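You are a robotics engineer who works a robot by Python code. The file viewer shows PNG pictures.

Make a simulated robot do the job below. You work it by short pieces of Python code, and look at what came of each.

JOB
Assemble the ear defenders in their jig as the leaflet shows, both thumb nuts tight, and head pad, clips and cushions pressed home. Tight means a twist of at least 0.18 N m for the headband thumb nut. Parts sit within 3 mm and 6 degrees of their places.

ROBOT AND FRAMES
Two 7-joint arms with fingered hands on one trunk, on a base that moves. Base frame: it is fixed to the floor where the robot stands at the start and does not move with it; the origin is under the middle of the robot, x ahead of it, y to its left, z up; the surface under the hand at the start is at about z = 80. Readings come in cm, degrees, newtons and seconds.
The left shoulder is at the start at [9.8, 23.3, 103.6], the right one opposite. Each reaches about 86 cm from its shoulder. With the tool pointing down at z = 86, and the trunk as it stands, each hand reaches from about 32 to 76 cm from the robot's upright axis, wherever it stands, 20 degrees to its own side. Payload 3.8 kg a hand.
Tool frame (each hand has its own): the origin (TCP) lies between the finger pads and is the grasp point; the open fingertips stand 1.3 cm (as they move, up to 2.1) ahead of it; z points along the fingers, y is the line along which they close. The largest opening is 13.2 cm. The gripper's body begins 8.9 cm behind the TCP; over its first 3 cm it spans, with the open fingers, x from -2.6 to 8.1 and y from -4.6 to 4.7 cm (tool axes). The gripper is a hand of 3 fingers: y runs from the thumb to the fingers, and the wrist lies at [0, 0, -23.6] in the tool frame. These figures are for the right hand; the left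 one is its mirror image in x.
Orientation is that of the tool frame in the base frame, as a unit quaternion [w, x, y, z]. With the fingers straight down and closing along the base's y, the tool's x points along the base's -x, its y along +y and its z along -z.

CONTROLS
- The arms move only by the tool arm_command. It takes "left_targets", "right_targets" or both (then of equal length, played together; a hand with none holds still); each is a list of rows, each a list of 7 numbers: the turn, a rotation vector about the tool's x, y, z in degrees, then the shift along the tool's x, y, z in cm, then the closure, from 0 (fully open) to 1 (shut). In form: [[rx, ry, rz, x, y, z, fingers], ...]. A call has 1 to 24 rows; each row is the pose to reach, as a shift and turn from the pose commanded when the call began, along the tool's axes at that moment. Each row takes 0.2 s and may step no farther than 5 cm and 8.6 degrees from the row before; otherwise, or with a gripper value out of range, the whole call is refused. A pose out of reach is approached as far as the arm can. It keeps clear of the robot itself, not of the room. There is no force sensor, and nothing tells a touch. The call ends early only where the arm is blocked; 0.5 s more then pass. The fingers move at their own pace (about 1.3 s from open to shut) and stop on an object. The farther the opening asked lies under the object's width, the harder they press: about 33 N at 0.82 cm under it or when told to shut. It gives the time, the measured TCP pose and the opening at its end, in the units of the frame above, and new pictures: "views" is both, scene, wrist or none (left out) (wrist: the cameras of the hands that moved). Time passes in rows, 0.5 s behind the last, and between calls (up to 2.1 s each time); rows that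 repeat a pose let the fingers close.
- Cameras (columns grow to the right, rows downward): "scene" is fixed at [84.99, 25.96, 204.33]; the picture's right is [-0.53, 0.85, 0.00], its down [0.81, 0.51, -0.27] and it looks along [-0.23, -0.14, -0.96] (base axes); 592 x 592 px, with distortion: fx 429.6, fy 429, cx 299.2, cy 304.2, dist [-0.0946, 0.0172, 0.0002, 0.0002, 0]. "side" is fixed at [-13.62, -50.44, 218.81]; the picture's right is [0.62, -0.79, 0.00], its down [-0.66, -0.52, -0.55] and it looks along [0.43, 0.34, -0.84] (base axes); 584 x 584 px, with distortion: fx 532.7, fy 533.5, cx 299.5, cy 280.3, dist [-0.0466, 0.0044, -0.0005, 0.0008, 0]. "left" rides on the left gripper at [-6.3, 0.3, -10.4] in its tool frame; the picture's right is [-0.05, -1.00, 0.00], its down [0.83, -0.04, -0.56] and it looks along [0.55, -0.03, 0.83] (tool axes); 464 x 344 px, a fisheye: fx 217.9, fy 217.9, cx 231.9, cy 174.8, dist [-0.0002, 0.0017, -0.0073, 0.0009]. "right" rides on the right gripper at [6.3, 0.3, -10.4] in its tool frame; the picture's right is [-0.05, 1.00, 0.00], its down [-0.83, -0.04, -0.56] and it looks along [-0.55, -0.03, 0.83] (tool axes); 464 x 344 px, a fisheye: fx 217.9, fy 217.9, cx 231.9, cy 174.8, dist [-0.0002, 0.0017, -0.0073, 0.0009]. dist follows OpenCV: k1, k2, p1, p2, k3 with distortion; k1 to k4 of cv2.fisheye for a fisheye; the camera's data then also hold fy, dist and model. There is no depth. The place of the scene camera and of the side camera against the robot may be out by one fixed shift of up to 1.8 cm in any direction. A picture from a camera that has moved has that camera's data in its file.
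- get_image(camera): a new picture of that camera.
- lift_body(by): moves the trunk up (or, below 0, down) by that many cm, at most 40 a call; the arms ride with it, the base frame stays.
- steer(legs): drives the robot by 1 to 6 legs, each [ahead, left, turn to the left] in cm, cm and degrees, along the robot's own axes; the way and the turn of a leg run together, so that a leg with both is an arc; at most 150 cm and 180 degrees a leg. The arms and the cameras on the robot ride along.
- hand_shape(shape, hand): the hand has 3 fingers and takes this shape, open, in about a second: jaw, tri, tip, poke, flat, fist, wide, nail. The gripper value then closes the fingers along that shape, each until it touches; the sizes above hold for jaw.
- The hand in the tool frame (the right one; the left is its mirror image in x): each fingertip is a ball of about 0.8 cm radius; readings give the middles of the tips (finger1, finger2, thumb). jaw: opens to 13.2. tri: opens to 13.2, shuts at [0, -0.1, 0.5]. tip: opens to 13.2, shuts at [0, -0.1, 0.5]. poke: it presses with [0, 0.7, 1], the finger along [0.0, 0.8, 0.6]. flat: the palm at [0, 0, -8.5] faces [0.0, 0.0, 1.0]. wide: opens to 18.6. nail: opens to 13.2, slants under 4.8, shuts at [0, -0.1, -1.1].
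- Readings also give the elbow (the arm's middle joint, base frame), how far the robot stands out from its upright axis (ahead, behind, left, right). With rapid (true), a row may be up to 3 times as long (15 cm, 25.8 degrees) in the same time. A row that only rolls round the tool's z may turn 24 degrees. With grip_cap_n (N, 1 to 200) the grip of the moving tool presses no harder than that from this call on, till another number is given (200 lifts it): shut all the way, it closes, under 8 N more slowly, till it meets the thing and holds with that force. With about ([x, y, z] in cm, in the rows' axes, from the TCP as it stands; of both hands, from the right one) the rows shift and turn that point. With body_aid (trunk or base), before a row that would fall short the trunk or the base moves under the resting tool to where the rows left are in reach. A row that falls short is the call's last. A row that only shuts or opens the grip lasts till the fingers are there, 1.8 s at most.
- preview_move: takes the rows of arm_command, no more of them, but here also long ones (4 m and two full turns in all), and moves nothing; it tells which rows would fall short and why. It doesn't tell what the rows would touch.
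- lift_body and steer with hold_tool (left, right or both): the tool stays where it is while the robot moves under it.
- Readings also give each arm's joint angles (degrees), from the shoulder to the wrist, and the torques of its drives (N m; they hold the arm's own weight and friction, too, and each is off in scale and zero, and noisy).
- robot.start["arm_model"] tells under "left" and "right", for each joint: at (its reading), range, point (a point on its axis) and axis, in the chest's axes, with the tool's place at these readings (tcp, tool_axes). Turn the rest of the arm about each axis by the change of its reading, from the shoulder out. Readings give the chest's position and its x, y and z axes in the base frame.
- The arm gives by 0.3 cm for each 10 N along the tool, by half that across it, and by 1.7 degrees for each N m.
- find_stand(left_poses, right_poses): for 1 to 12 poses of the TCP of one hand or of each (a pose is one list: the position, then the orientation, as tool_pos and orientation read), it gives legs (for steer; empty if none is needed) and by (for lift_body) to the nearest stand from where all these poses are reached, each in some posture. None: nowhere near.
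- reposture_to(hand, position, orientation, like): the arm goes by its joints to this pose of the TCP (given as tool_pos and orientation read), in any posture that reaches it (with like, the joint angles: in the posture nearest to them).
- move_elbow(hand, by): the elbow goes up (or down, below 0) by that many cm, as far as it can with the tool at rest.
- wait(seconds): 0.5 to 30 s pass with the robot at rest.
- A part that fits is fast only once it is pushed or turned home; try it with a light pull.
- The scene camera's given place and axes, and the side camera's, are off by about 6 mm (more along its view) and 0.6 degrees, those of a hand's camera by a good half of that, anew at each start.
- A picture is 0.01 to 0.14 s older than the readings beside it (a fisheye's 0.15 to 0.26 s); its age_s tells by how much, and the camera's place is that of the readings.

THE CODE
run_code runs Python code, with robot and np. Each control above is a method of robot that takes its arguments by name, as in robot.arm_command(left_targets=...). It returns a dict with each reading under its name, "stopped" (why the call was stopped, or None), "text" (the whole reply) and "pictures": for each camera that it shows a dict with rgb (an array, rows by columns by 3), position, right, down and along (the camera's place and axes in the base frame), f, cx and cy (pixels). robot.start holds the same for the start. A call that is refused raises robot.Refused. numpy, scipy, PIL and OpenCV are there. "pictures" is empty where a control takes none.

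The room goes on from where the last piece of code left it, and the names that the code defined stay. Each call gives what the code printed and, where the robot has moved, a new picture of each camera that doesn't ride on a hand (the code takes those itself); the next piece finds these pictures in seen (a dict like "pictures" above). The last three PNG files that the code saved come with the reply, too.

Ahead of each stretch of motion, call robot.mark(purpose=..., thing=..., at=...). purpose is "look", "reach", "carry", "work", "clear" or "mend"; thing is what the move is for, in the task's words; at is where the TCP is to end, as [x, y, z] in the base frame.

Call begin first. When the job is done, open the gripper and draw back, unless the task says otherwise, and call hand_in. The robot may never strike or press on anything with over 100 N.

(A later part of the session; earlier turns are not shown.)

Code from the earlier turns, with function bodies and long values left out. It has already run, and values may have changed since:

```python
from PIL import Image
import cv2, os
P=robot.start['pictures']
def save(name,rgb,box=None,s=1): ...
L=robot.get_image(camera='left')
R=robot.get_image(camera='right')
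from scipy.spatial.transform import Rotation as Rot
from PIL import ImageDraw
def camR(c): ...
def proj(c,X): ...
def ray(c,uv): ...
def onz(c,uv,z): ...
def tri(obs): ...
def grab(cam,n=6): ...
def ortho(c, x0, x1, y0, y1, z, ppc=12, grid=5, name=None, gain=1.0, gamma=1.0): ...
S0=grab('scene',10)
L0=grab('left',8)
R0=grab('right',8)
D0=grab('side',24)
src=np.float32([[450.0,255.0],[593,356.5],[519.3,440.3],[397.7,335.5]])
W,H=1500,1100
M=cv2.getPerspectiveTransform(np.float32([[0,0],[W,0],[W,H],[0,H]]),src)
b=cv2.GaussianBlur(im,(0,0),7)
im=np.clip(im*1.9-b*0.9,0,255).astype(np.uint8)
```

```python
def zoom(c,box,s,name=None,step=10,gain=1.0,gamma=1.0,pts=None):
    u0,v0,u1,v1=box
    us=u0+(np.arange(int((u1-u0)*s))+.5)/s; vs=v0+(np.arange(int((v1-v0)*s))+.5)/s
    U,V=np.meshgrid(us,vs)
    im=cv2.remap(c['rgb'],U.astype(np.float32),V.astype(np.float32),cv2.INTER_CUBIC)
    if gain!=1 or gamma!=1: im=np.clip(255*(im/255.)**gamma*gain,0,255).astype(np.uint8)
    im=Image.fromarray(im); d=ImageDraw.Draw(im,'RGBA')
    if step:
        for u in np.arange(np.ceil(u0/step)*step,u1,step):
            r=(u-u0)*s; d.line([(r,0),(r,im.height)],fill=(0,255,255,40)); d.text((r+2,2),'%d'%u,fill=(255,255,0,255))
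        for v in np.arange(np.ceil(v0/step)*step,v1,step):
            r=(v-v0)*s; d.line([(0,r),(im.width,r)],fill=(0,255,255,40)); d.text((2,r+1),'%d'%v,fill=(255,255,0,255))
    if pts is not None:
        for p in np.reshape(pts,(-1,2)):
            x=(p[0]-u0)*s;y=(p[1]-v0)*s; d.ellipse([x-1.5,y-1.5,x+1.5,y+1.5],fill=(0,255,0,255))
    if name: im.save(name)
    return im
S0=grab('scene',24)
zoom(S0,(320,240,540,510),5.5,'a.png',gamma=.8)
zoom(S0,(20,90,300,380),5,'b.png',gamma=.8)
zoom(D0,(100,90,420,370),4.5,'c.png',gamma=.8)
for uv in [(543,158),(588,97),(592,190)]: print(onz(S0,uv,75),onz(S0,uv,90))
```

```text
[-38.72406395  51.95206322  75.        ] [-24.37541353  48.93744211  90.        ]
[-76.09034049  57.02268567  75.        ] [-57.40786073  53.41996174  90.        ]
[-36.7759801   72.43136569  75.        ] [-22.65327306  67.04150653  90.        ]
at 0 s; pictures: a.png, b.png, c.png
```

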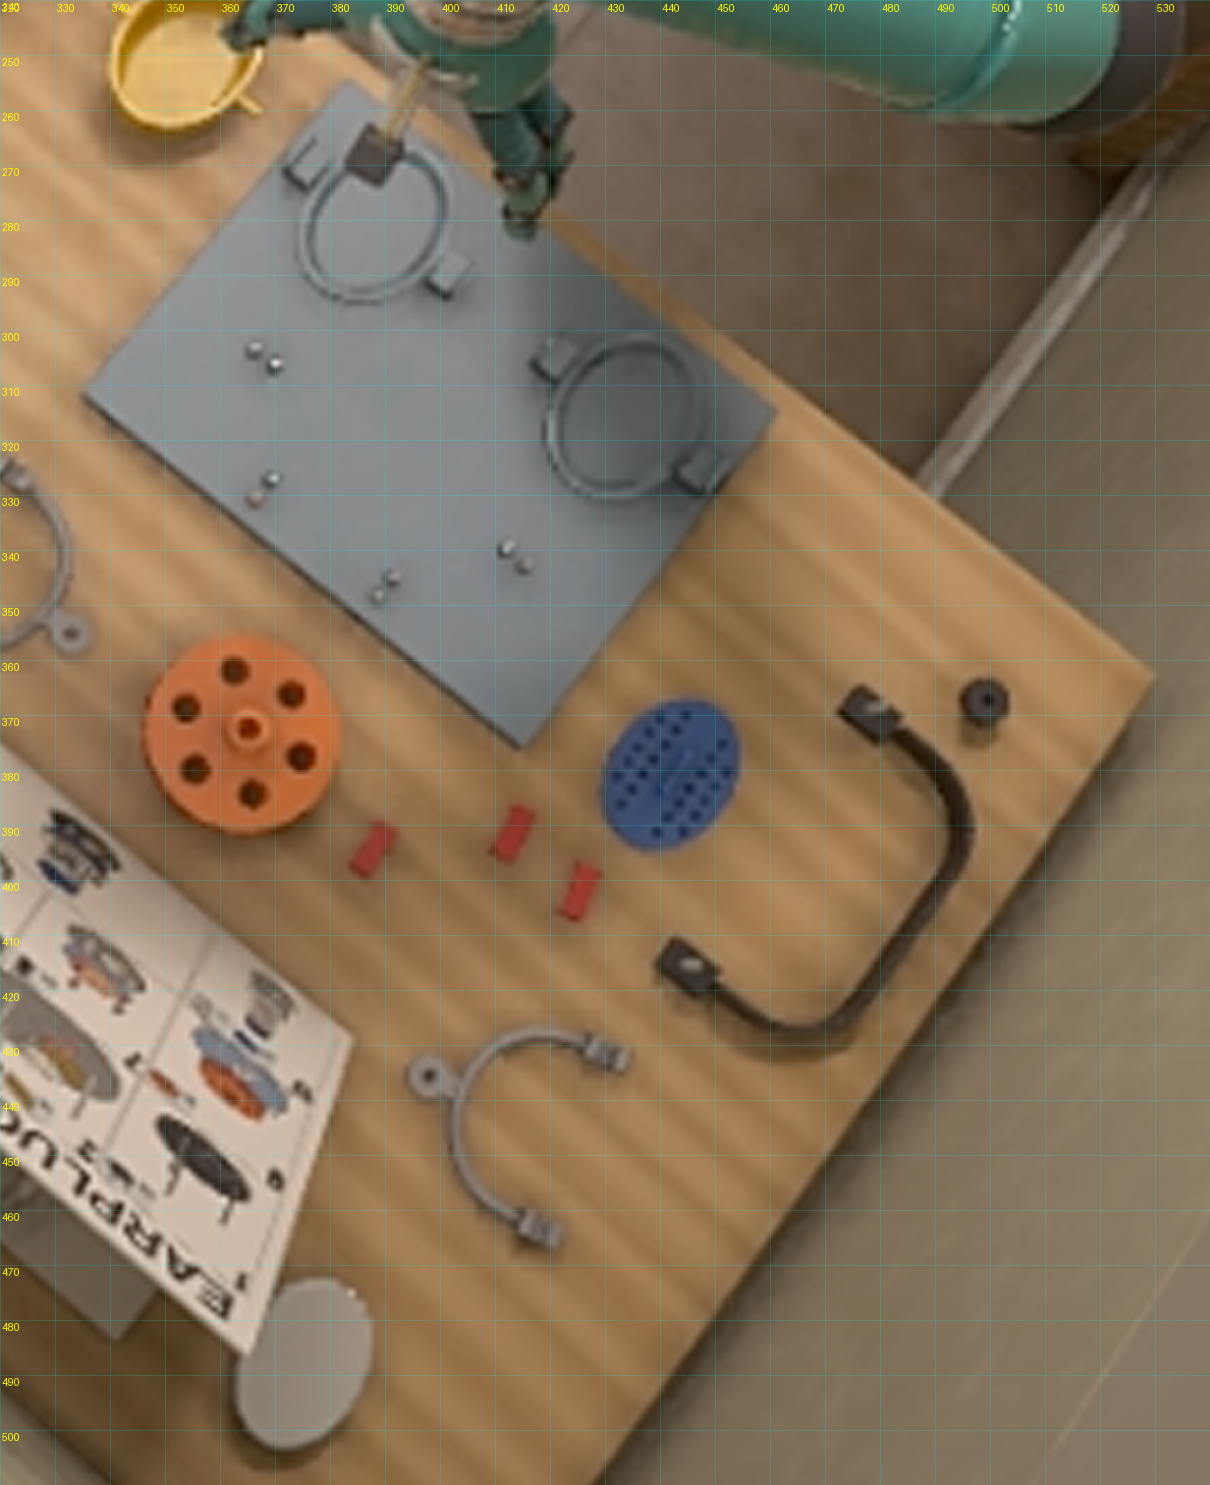

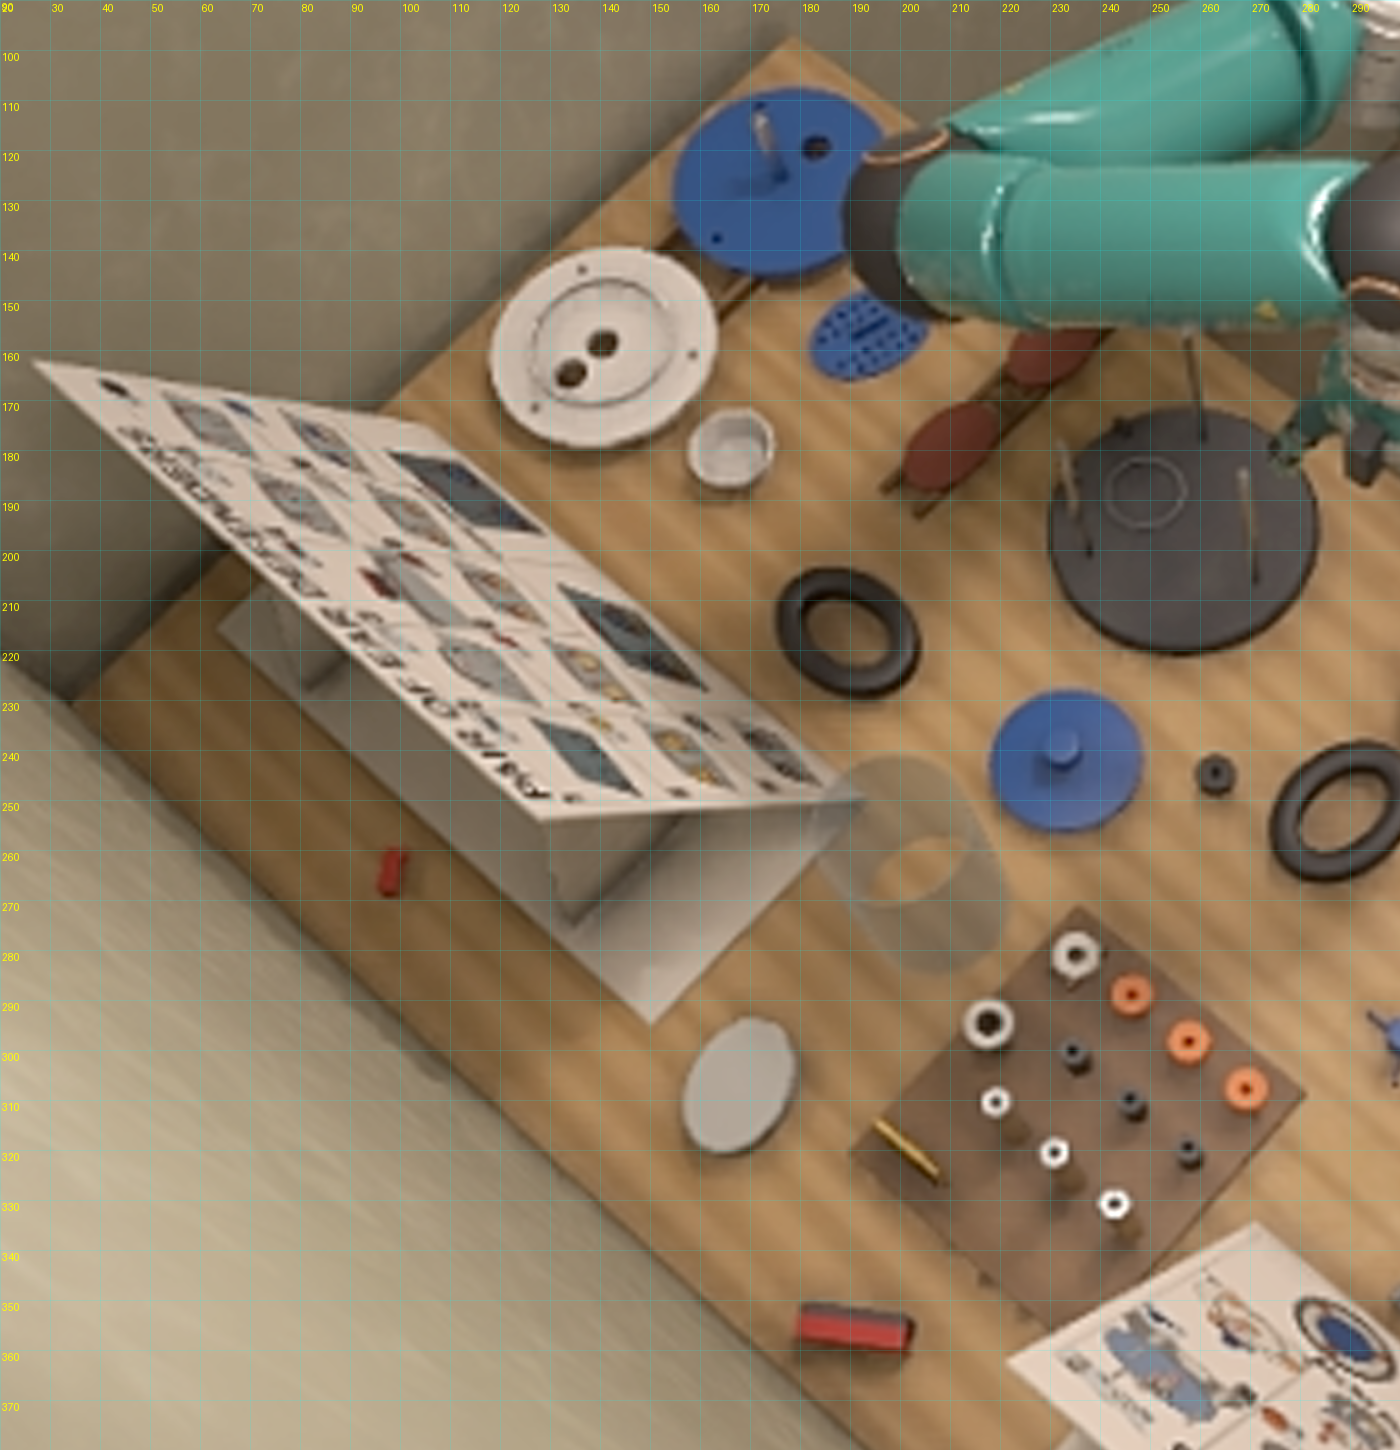

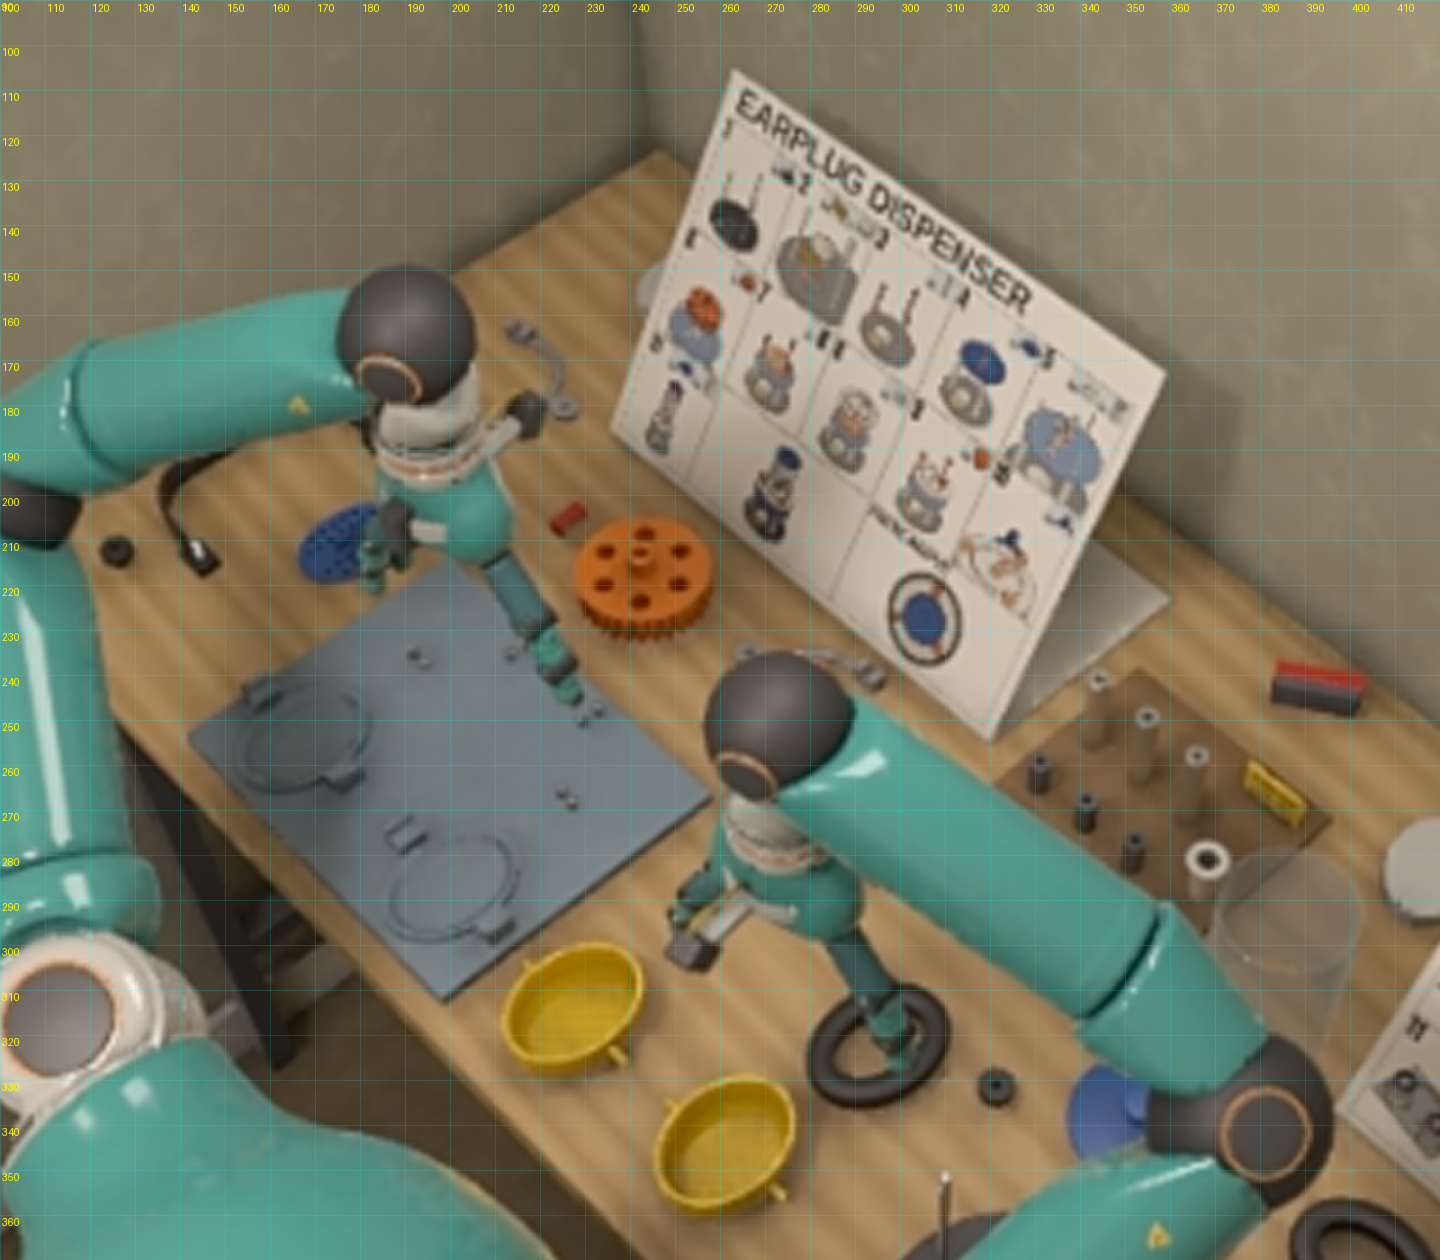

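```python
L0=grab('left',16);R0=grab('right',16)
zoom(L0,(10,0,290,160),5.5,'a.png',gamma=.8)
zoom(R0,(170,20,464,300),4.5,'b.png',gamma=.8)
zoom(D0,(300,220,584,570),4,'c.png',gamma=.8)
```

```text
at 0 s; pictures: a.png, b.png, c.png
```

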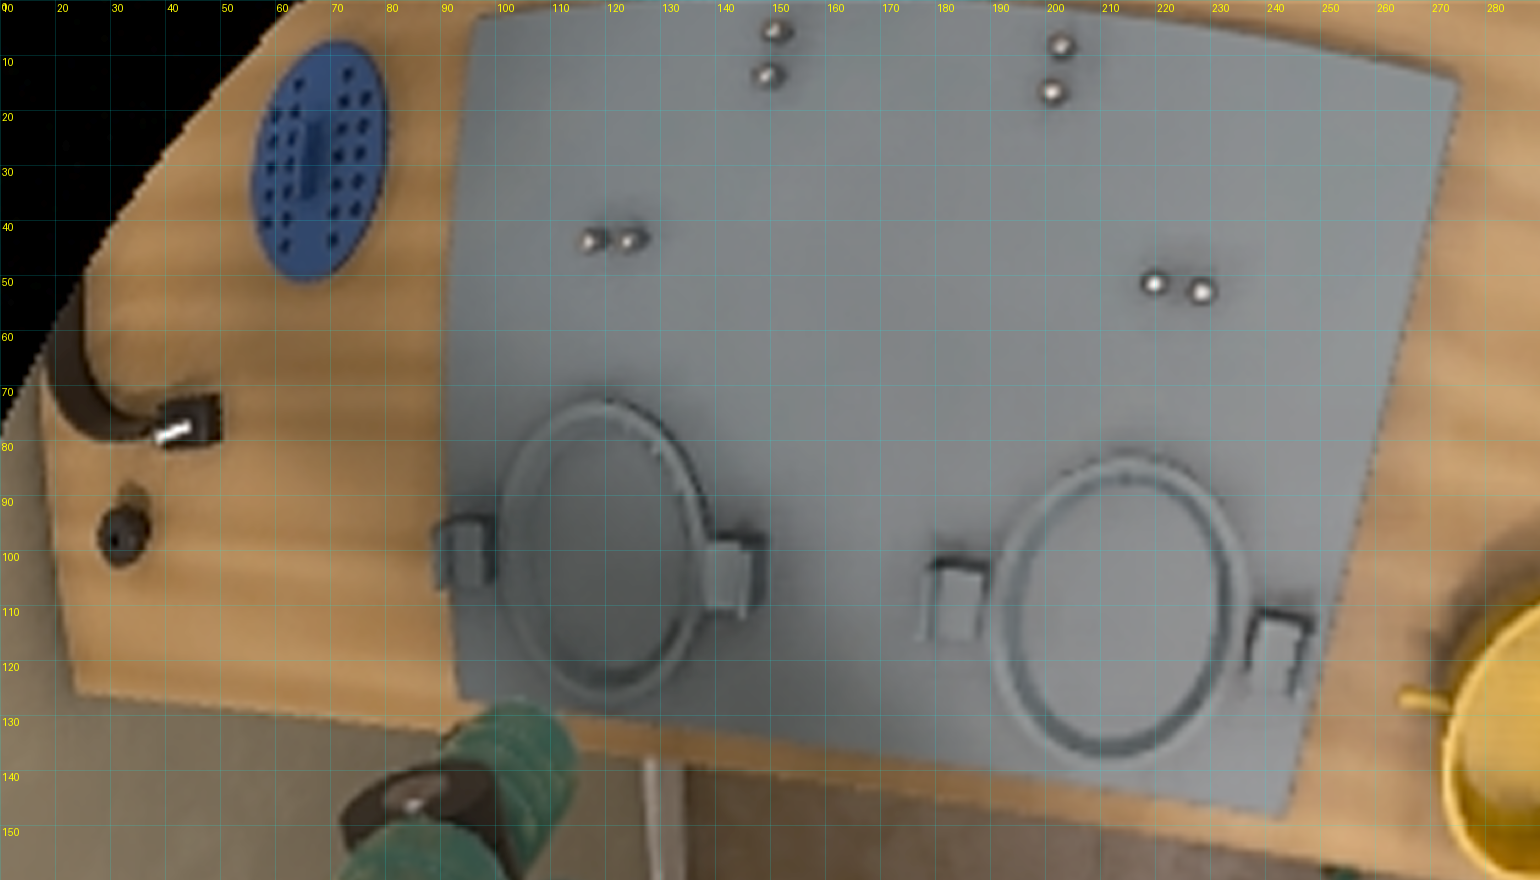

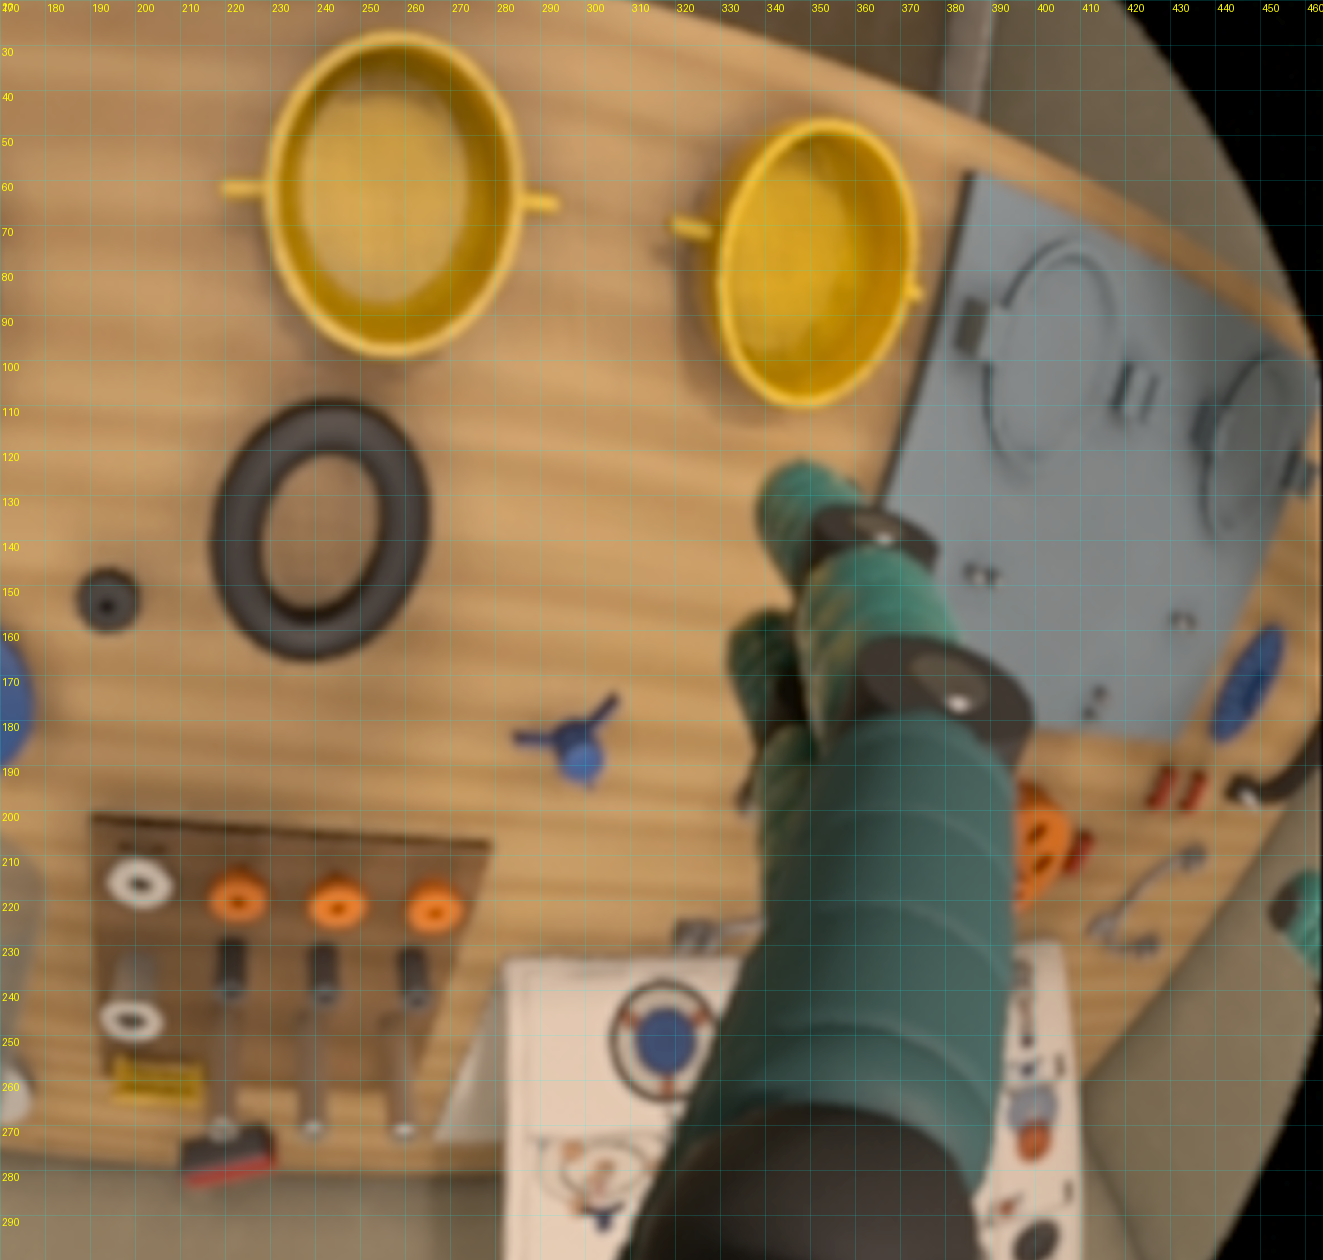

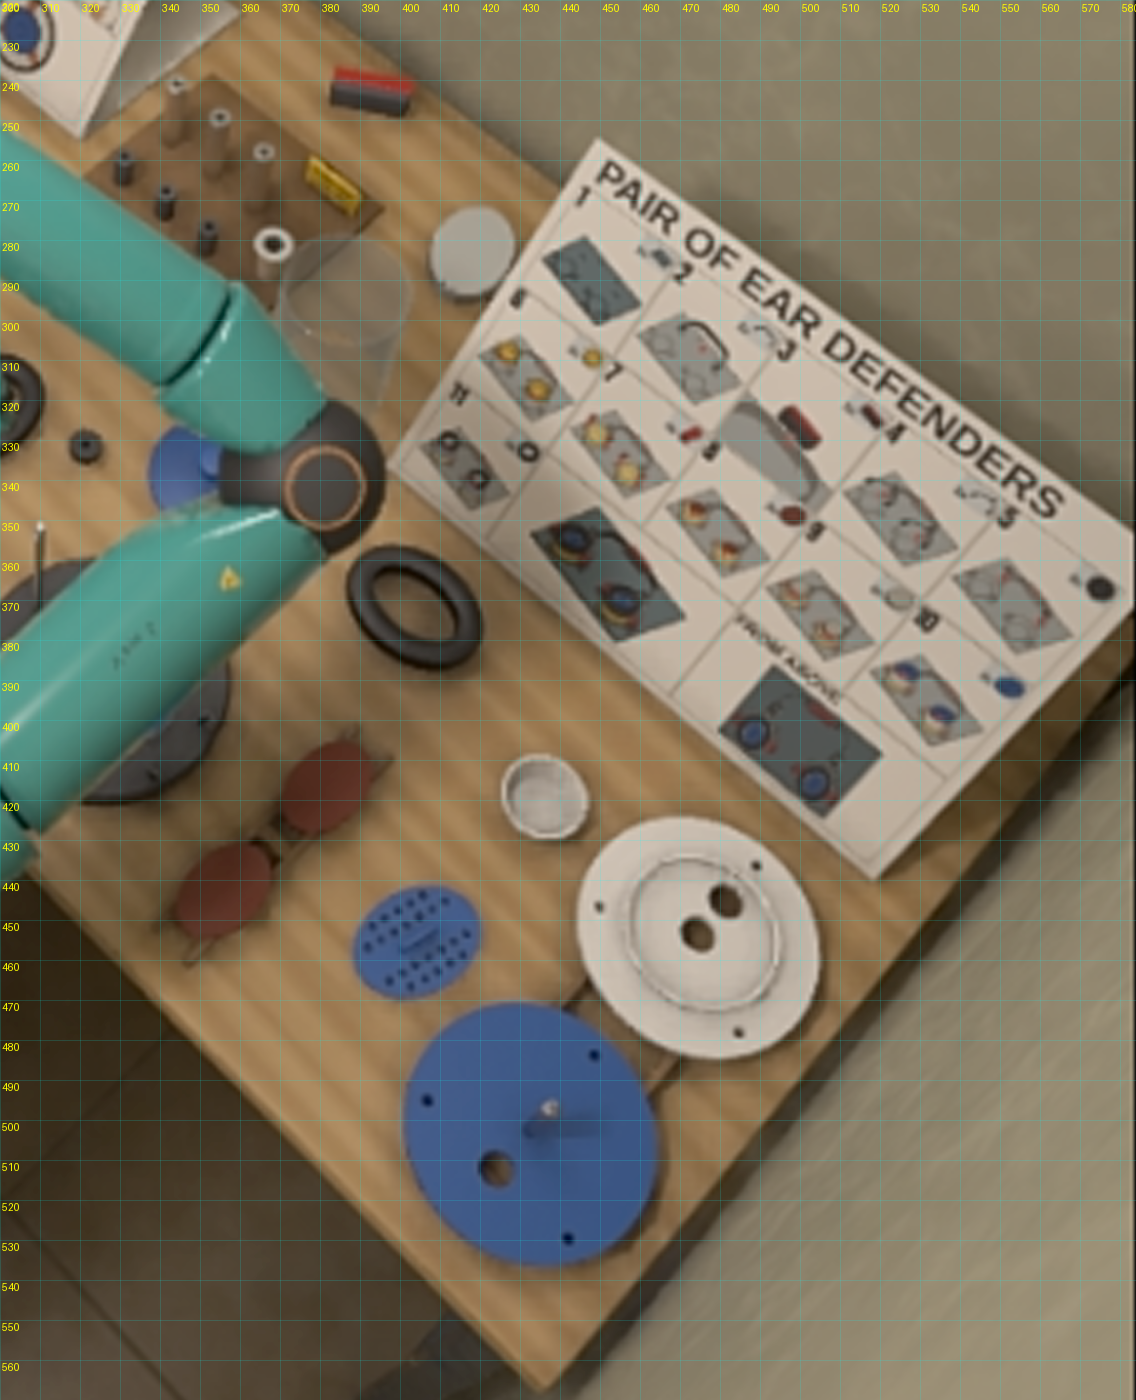

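```python
from scipy.optimize import least_squares
for c,n in ((S0,'scene'),(D0,'side'),(L0,'left'),(R0,'right')): c['name']=n
CAL={n:np.zeros(6) for n in ('scene','side','left','right')}
def cc(c,p=None):
    p=CAL[c['name']] if p is None else p
    M=camR(c); d=dict(c); d['position']=np.array(c['position'])+p[:3]@M
    M2=Rot.from_rotvec(np.radians(p[3:])).as_matrix().T@M
    d['right'],d['down'],d['along']=M2; return d
sa=lambda x,y:(S0,(320+x/5.5,240+y/5.5)); sb=lambda x,y:(S0,(20+x/5,90+y/5))
da=lambda x,y:(D0,(100+x/4.5,90+y/4.5)); db=lambda x,y:(D0,(300+x/4,220+y/4))
la=lambda x,y:(L0,(10+x/5.5,y/5.5)); ra=lambda x,y:(R0,(170+x/4.5,20+y/4.5))
OBS={
'jFR':[sa(81,392),da(711,795),la(1461,81)],
'jFL':[sa(521,745),da(452,560),la(476,17),ra(1172,741)],
'jNL':[sa(778,412),da(188,735),la(459,697)],
'jNR':[sa(346,80),da(443,996),la(1285,819),ra(976,172)],
'nut2':[sa(988,700),la(119,540),da(115,547)],
'nut1':[sb(1215,773),da(997,1084),ra(107,606)],
'pRo':[sa(254,349),la(1202,292),da(571,800)],
'pRi':[sa(275,364),la(1154,284),da(562,792)],
'pLi':[sa(507,548),la(626,242)],
'pLo':[sa(525,565),la(588,242),da(414,652)],
'pCRn':[sa(273,479),la(1052,93)],
'pCRf':[sa(256,497),la(1061,47),da(598,709)],
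'pCLn':[sa(393,577),la(766,76)],
'pCLf':[sa(378,595),la(773,31)],
'st1':[sb(1114,1203),da(1100,679),ra(403,1131)],
'st2':[sb(1054,1152),da(1148,717),ra(313,1129)],
'st3':[sb(996,1102),da(1197,756),ra(223,1129)],
'bush':[sb(988,1023),da(1208,860),ra(130,1021)],
'or1':[sb(1246,1089),ra(435,913)],
'or3':[sb(1131,994),ra(237,902)],
'wh1':[sb(582,269),db(738,1032)],
'wh2':[sb(693,355),db(599,906)],
'wh3':[sb(535,407),db(756,866)],
'lf1TL':[sb(541,821),db(598,138)],
'lf1BR':[sb(424,425),db(875,880)],
'lf1BL':[sb(866,800),db(387,465)],
'lf2TL':[sa(249,1355),da(733,69)],
'lf2TR':[sb(1006,1362),da(1166,373)],
'lf2BR':[sb(1255,1220),da(990,741),ra(503,960)],
'lf2BL':[sa(353,1040),da(609,428),ra(1061,941)],
'tNL':[sa(1157,678),la(76,692)],
'tNR':[sb(793,36),db(541,1390)],
'oh':[sa(248,729),da(641,552)],
}
def BA(OBS,extra=None,fix=(),verbose=True):
    names=list(CAL); keys=list(OBS)
    X0=np.array([tri([(cc(c),np.array(uv)) for c,uv in OBS[k]])[0] for k in keys])
    sig={'scene':[1.2,1.2,1.5,.6,.6,.6],'side':[1.2,1.2,1.5,.6,.6,.6],'left':[.3]*3+[.35]*3,'right':[.3]*3+[.35]*3}
    views={}
    for i,k in enumerate(keys):
        for c,uv in OBS[k]: views.setdefault(id(c),[c,[],[]]); views[id(c)][1].append(i); views[id(c)][2].append(uv)
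    def f(x):
        cal={n:x[6*i:6*i+6] for i,n in enumerate(names)}; X=x[24:].reshape(-1,3); r=[]
        for c,ii,uv in views.values(): r.append(((proj(cc(c,cal[c['name']]),X[ii])-np.array(uv))/c.get('sig',.4)).ravel())
        for n in names: r.append(cal[n]/sig[n])
        if extra: r.append(np.array(extra(dict(zip(keys,X)))))
        return np.concatenate(r)
    s=least_squares(f,np.r_[np.concatenate([CAL[n] for n in names]),X0.ravel()],loss='soft_l1',f_scale=2)
    for i,n in enumerate(names): CAL[n]=s.x[6*i:6*i+6]
    X=dict(zip(keys,s.x[24:].reshape(-1,3)))
    if verbose:
        for n in names: print(n,CAL[n].round(2))
        for k in keys: print(k,X[k].round(2),[tuple(np.round(proj(cc(c),X[k])-uv,1).tolist()) for c,uv in OBS[k]])
    return X
def ex(X):
    j=[X[k][2] for k in('jFR','jFL','jNL','jNR')]; p=[X[k][2] for k in X if k[0]=='p']
    return list((np.array(j)-np.mean(j))/.03)+list((np.array(p)-np.mean(p))/.1)+[(X['tNL'][2]-X['tNR'][2])/.1,(X['tNL'][2]-80)/.6,(X['st1'][2]-X['st3'][2])/.05,(X['wh1'][2]-X['wh3'][2])/.1]
X=BA(OBS,ex)
S=cc(S0);D=cc(D0)
print('baseboard',onz(S,sa(918,480)[1],0),onz(S,sa(1160,160)[1],0))
print('lf1TR',onz(S,sb(31,360)[1],X['lf1TL'][2]))
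print('table far', onz(S,(396,556),80),onz(S,sb(72,700)[1],80))
```

```text
scene [-0.61  0.66 -1.17 -0.55  0.15  0.21]
side [ 0.94  0.16 -0.32  0.2  -0.08  0.02]
left [ 0.23 -0.04  0.5  -0.22 -0.16  0.22]
right [ 0.33  0.29 -0.31 -0.4   0.16 -0.25]
jFR [54.11 18.7  80.85] [(0.1, -0.0), (0.2, -0.3), (0.0, 0.1)]
jFL [58.34 48.24 80.85] [(-0.1, 0.2), (-0.1, -0.4), (0.3, 0.0), (0.1, -0.3)]
jNL [34.76 51.74 80.85] [(-0.2, -0.0), (-0.1, -0.2), (-0.0, 0.1)]
jNR [30.48 22.07 80.85] [(0.1, -0.1), (-0.2, 0.3), (0.0, -0.2), (0.0, 0.1)]
nut2 [43.05 68.7  81.3 ] [(-0.0, 0.1), (-0.3, 0.1), (0.2, 0.5)]
nut1 [ 47.83 -11.05  81.59] [(0.0, 0.1), (-0.1, -0.0), (-0.1, 0.0)]
pRo [47.24 25.52 81.61] [(0.2, 0.0), (-0.1, -0.0), (0.4, 0.3)]
pRi [47.41 26.82 81.55] [(-0.2, 0.1), (0.1, 0.1), (-0.3, -0.3)]
pLi [49.63 42.47 81.59] [(0.0, 0.1), (0.0, 0.1)]
pLo [49.85 43.76 81.58] [(0.2, -0.1), (0.2, -0.1), (-0.3, -0.2)]
pCRn [52.98 29.82 81.57] [(-0.3, -0.2), (-0.2, -0.0)]
pCRf [54.34 29.6  81.57] [(-0.1, 0.0), (-0.0, 0.1), (-0.0, -0.1)]
pCLn [54.17 37.97 81.56] [(-0.0, -0.2), (-0.1, -0.1)]
pCLf [55.52 37.77 81.59] [(-0.1, 0.1), (-0.0, 0.1)]
st1 [74.31  0.3  88.06] [(0.1, -0.0), (-0.1, 0.2), (-0.0, 0.5)]
st2 [73.72 -4.18 87.97] [(0.2, 0.2), (-0.0, 0.4), (-0.1, 0.2)]
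st3 [73.13 -8.59 88.08] [(0.0, 0.2), (-0.0, -0.0), (-0.1, -0.3)]
bush [ 68.95 -12.86  84.43] [(0.0, -0.1), (0.1, -0.1), (0.1, -0.1)]
or1 [63.93  1.81 82.5 ] [(-0.0, -0.0), (0.0, -0.0)]
or3 [62.66 -7.22 82.5 ] [(0.0, 0.0), (-0.0, 0.0)]
wh1 [ 39.67 -68.18  82.  ] [(0.1, 0.0), (0.0, 0.0)]
wh2 [ 41.18 -57.29  82.09] [(-0.1, 0.0), (-0.1, 0.0)]
wh3 [ 49.8  -64.11  82.  ] [(-0.0, -0.0), (-0.0, -0.0)]
lf1TL [ 75.48 -31.1  106.37] [(-0.4, 0.0), (-0.4, 0.1)]
lf1BR [ 54.41 -70.91  80.6 ] [(-0.0, 0.0), (-0.0, 0.0)]
lf1BL [ 60.53 -29.05  80.41] [(0.0, -0.0), (0.0, -0.0)]
lf2TL [ 90.89  46.12 106.42] [(0.1, -0.0), (0.2, 0.0)]
lf2TR [ 85.08   4.24 106.48] [(0.0, -0.0), (0.0, -0.0)]
lf2BR [70.03  6.14 80.52] [(-0.4, -0.1), (0.2, 0.2), (0.5, -0.0)]
lf2BL [75.97 48.21 80.42] [(0.3, -0.1), (0.1, -0.2), (-0.4, -0.1)]
tNL [36.32 76.94 79.73] [(0.1, -0.1), (-0.0, -0.1)]
tNR [ 15.24 -69.11  79.73] [(0.5, -0.1), (0.3, -0.1)]
oh [65.7  35.25 84.16] [(0.0, -0.0), (0.0, 0.0)]
baseboard [ 0.13326715 82.48616403  0.        ] [-40.57287428  89.37035375   0.        ]
lf1TR [ 69.23220647 -73.28703705 106.36851631]
table far [103.4966426   67.84641057  80.        ] [ 82.58054137 -79.00159494  80.        ]
at 0 s; pictures: none, as the robot has not moved
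```

```python
ANG=-8.14
RT=Rot.from_euler('z',ANG,degrees=True).as_matrix()   # base = RT @ table
toT=lambda p:np.asarray(p,float)@RT
toB=lambda p:np.asarray(p,float)@RT.T
def ct(c):
    d=cc(c)
    for k in('position','right','down','along'): d[k]=toT(d[k])
    return d
S=ct(S0);D=ct(D0);Lc=ct(L0);Rc=ct(R0)
for k in X: print(k,toT(X[k]).round(2))
ims=[ortho(c,28,70,55,86,81.5,18,2,gamma=.75) for c in (S,D,Lc)]
def cat(ims,name,ncol=None):
    ncol=ncol or len(ims); w=max(i.width for i in ims);h=max(i.height for i in ims); nr=-(-len(ims)//ncol)
    o=Image.new('RGB',(w*ncol,h*nr))
    for k,i in enumerate(ims): o.paste(i,((k%ncol)*w,(k//ncol)*h))
    o.save(name)
cat(ims,'a.png')
ortho(S,20,98,-70,86,80,10,5,'b.png',gamma=.8);
```

```text
jFR [50.92 26.17 80.85]
jFL [50.92 56.01 80.85]
jNL [27.08 56.14 80.85]
jNR [27.05 26.16 80.85]
nut2 [32.89 74.1  81.3 ]
nut1 [48.91 -4.17 81.59]
pRo [43.15 31.95 81.61]
pRi [43.14 33.26 81.55]
pLi [43.11 49.07 81.59]
pLo [43.15 50.38 81.58]
pCRn [48.23 37.02 81.57]
pCRf [49.6  36.99 81.57]
pCLn [48.25 45.25 81.56]
pCLf [49.62 45.25 81.59]
st1 [73.52 10.81 88.06]
st2 [73.57  6.3  87.97]
st3 [73.61  1.85 88.08]
bush [70.08 -2.97 84.43]
or1 [63.03 10.84 82.5 ]
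or3 [63.05  1.73 82.5 ]
wh1 [ 48.93 -61.87  82.  ]
wh2 [ 48.88 -50.88  82.09]
wh3 [ 58.37 -56.41  82.  ]
lf1TL [ 79.12 -20.1  106.37]
lf1BR [ 63.9  -62.49  80.6 ]
lf1BL [ 64.03 -20.19  80.41]
lf2TL [ 83.45  58.52 106.42]
lf2TR [ 83.62  16.25 106.48]
lf2BR [68.45 16.   80.52]
lf2BL [68.38 58.48 80.42]
tNL [25.06 81.31 79.73]
tNR [ 24.87 -66.25  79.73]
oh [60.05 44.2  84.16]
at 0 s; pictures: a.png, b.png
```

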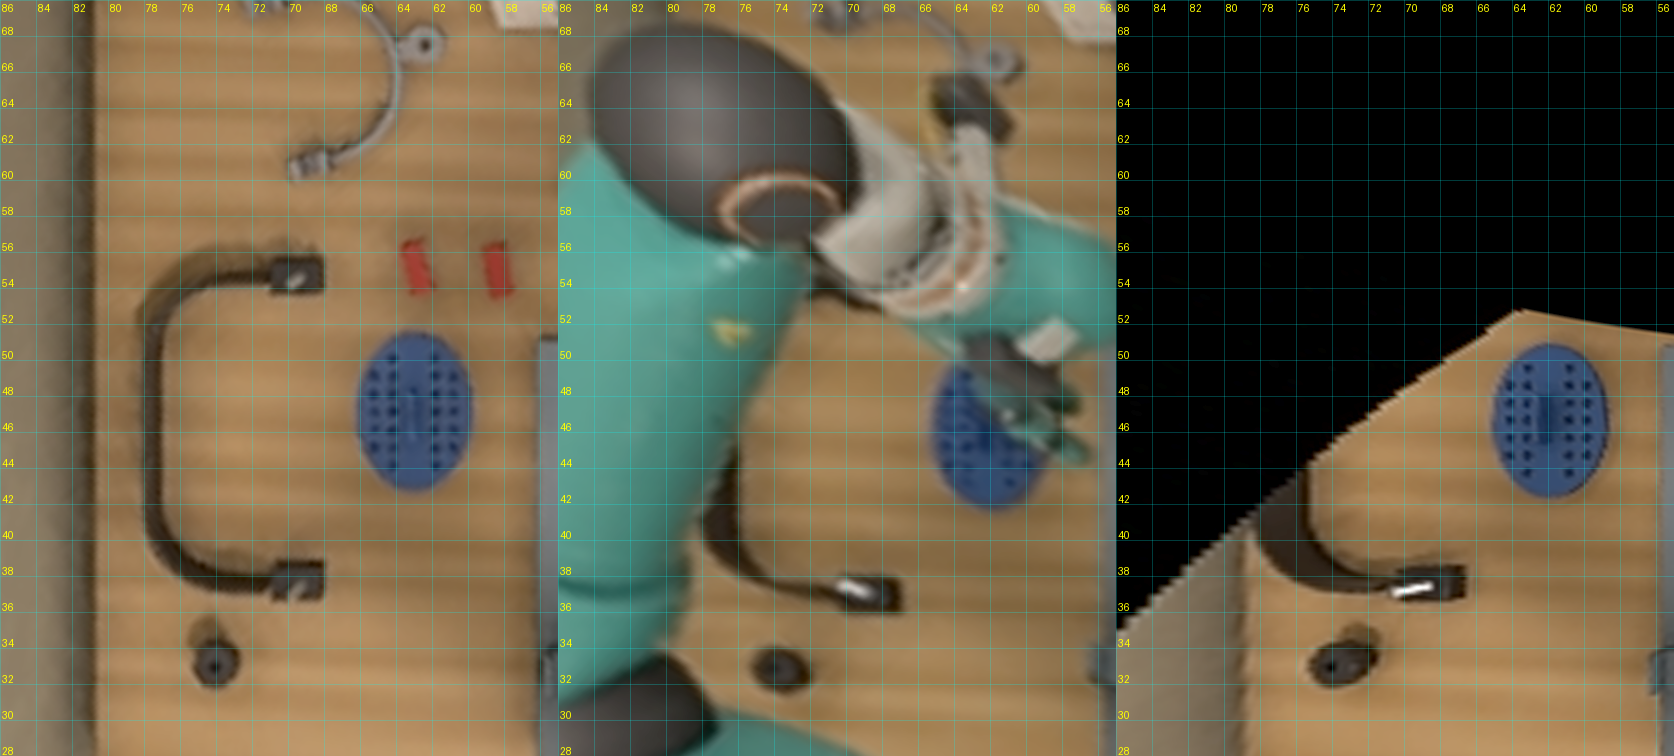

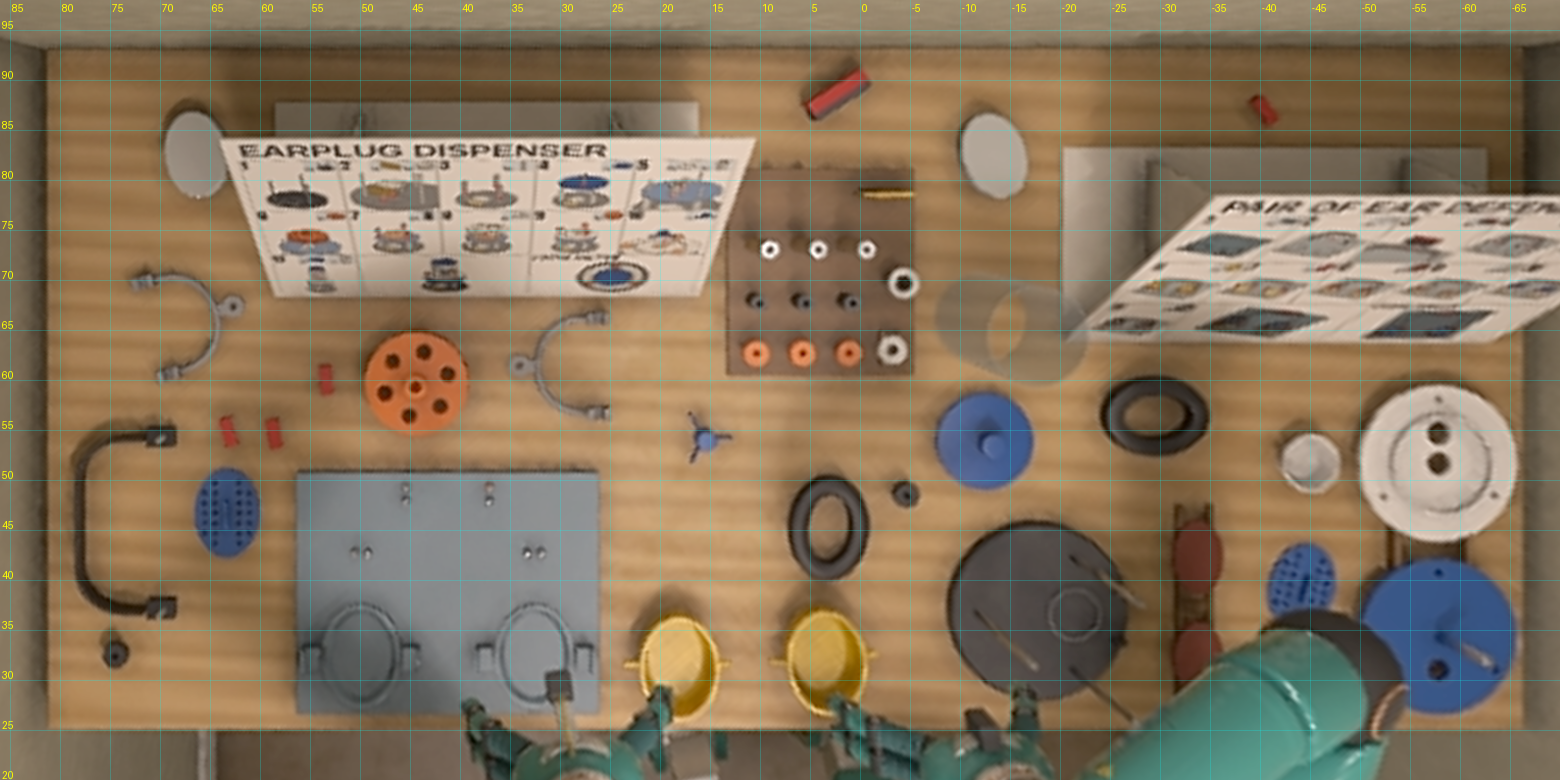

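```python
def Rdown(yaw,tilt=0,tdir=0):
    # table frame. yaw: direction of tool y is (v axis turned by yaw). tilt: wrist leans toward azimuth tdir
    R=Rot.from_euler('z',yaw,degrees=True).as_matrix()@np.diag([-1.,1,-1])
    ax=np.array([-np.sin(np.radians(tdir)),np.cos(np.radians(tdir)),0])
    return Rot.from_rotvec(ax*np.radians(tilt)).as_matrix()@R
def quat(R):
    q=Rot.from_matrix(RT@R).as_quat(); return [q[3],q[0],q[1],q[2]]
def pose7(p,R): return list(map(float,list(toB(p))+quat(R)))
for nm,h,p,R in [('band','left',(46,77.5,81),Rdown(0,15,-90)),('pad','right',(88.5,2.5,81.5),Rdown(-55)),('pad30','right',(88.5,2.5,81.5),Rdown(-55,30,180)),('padL','left',(88.5,2.5,81.5),Rdown(-55)),('clip','right',(87,-40,81),Rdown(0)),('clip45','right',(87,-40,81),Rdown(0,45,100)),('foam','left',(82.5,66,81),Rdown(0)),('foam20','left',(82.5,66,81),Rdown(0,25,180))]:
    r=robot.find_stand(**{h+'_poses':[pose7(p,R)]}); print(nm,r['text'])
zoom(L0,(180,120,464,344),4,'a.png',step=0,gamma=.6)
zoom(S0,(280,50,480,260),5,'b.png',step=0,gamma=.6)
zoom(D0,(50,330,330,584),4,'c.png',step=0,gamma=.6)
```

```text
band legs: [[7.5, 15.0, 0.0]]
by: 0.0
pad legs: [[22.5, 22.5, 0.0], [0.0, 0.0, 30.0]]
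by: 10.0
pad30 legs: [[7.5, 0.0, 0.0], [0.0, 0.0, 30.0]]
by: 0.0
padL legs: [[15.0, -15.0, 0.0], [0.0, 0.0, -60.0]]
by: 10.0
clip legs: [[7.5, -22.5, 0.0], [0.0, 0.0, 30.0]]
by: 0.0
clip45 legs: [[15.0, -7.5, 0.0], [0.0, 0.0, 30.0]]
by: 10.0
foam legs: [[22.5, 30.0, 0.0], [0.0, 0.0, -30.0]]
by: 10.0
foam20 legs: [[22.5, 22.5, 0.0], [0.0, 0.0, -15.0]]
by: 10.0
at 0 s; pictures: scene, side, a.png, b.png, c.png
```

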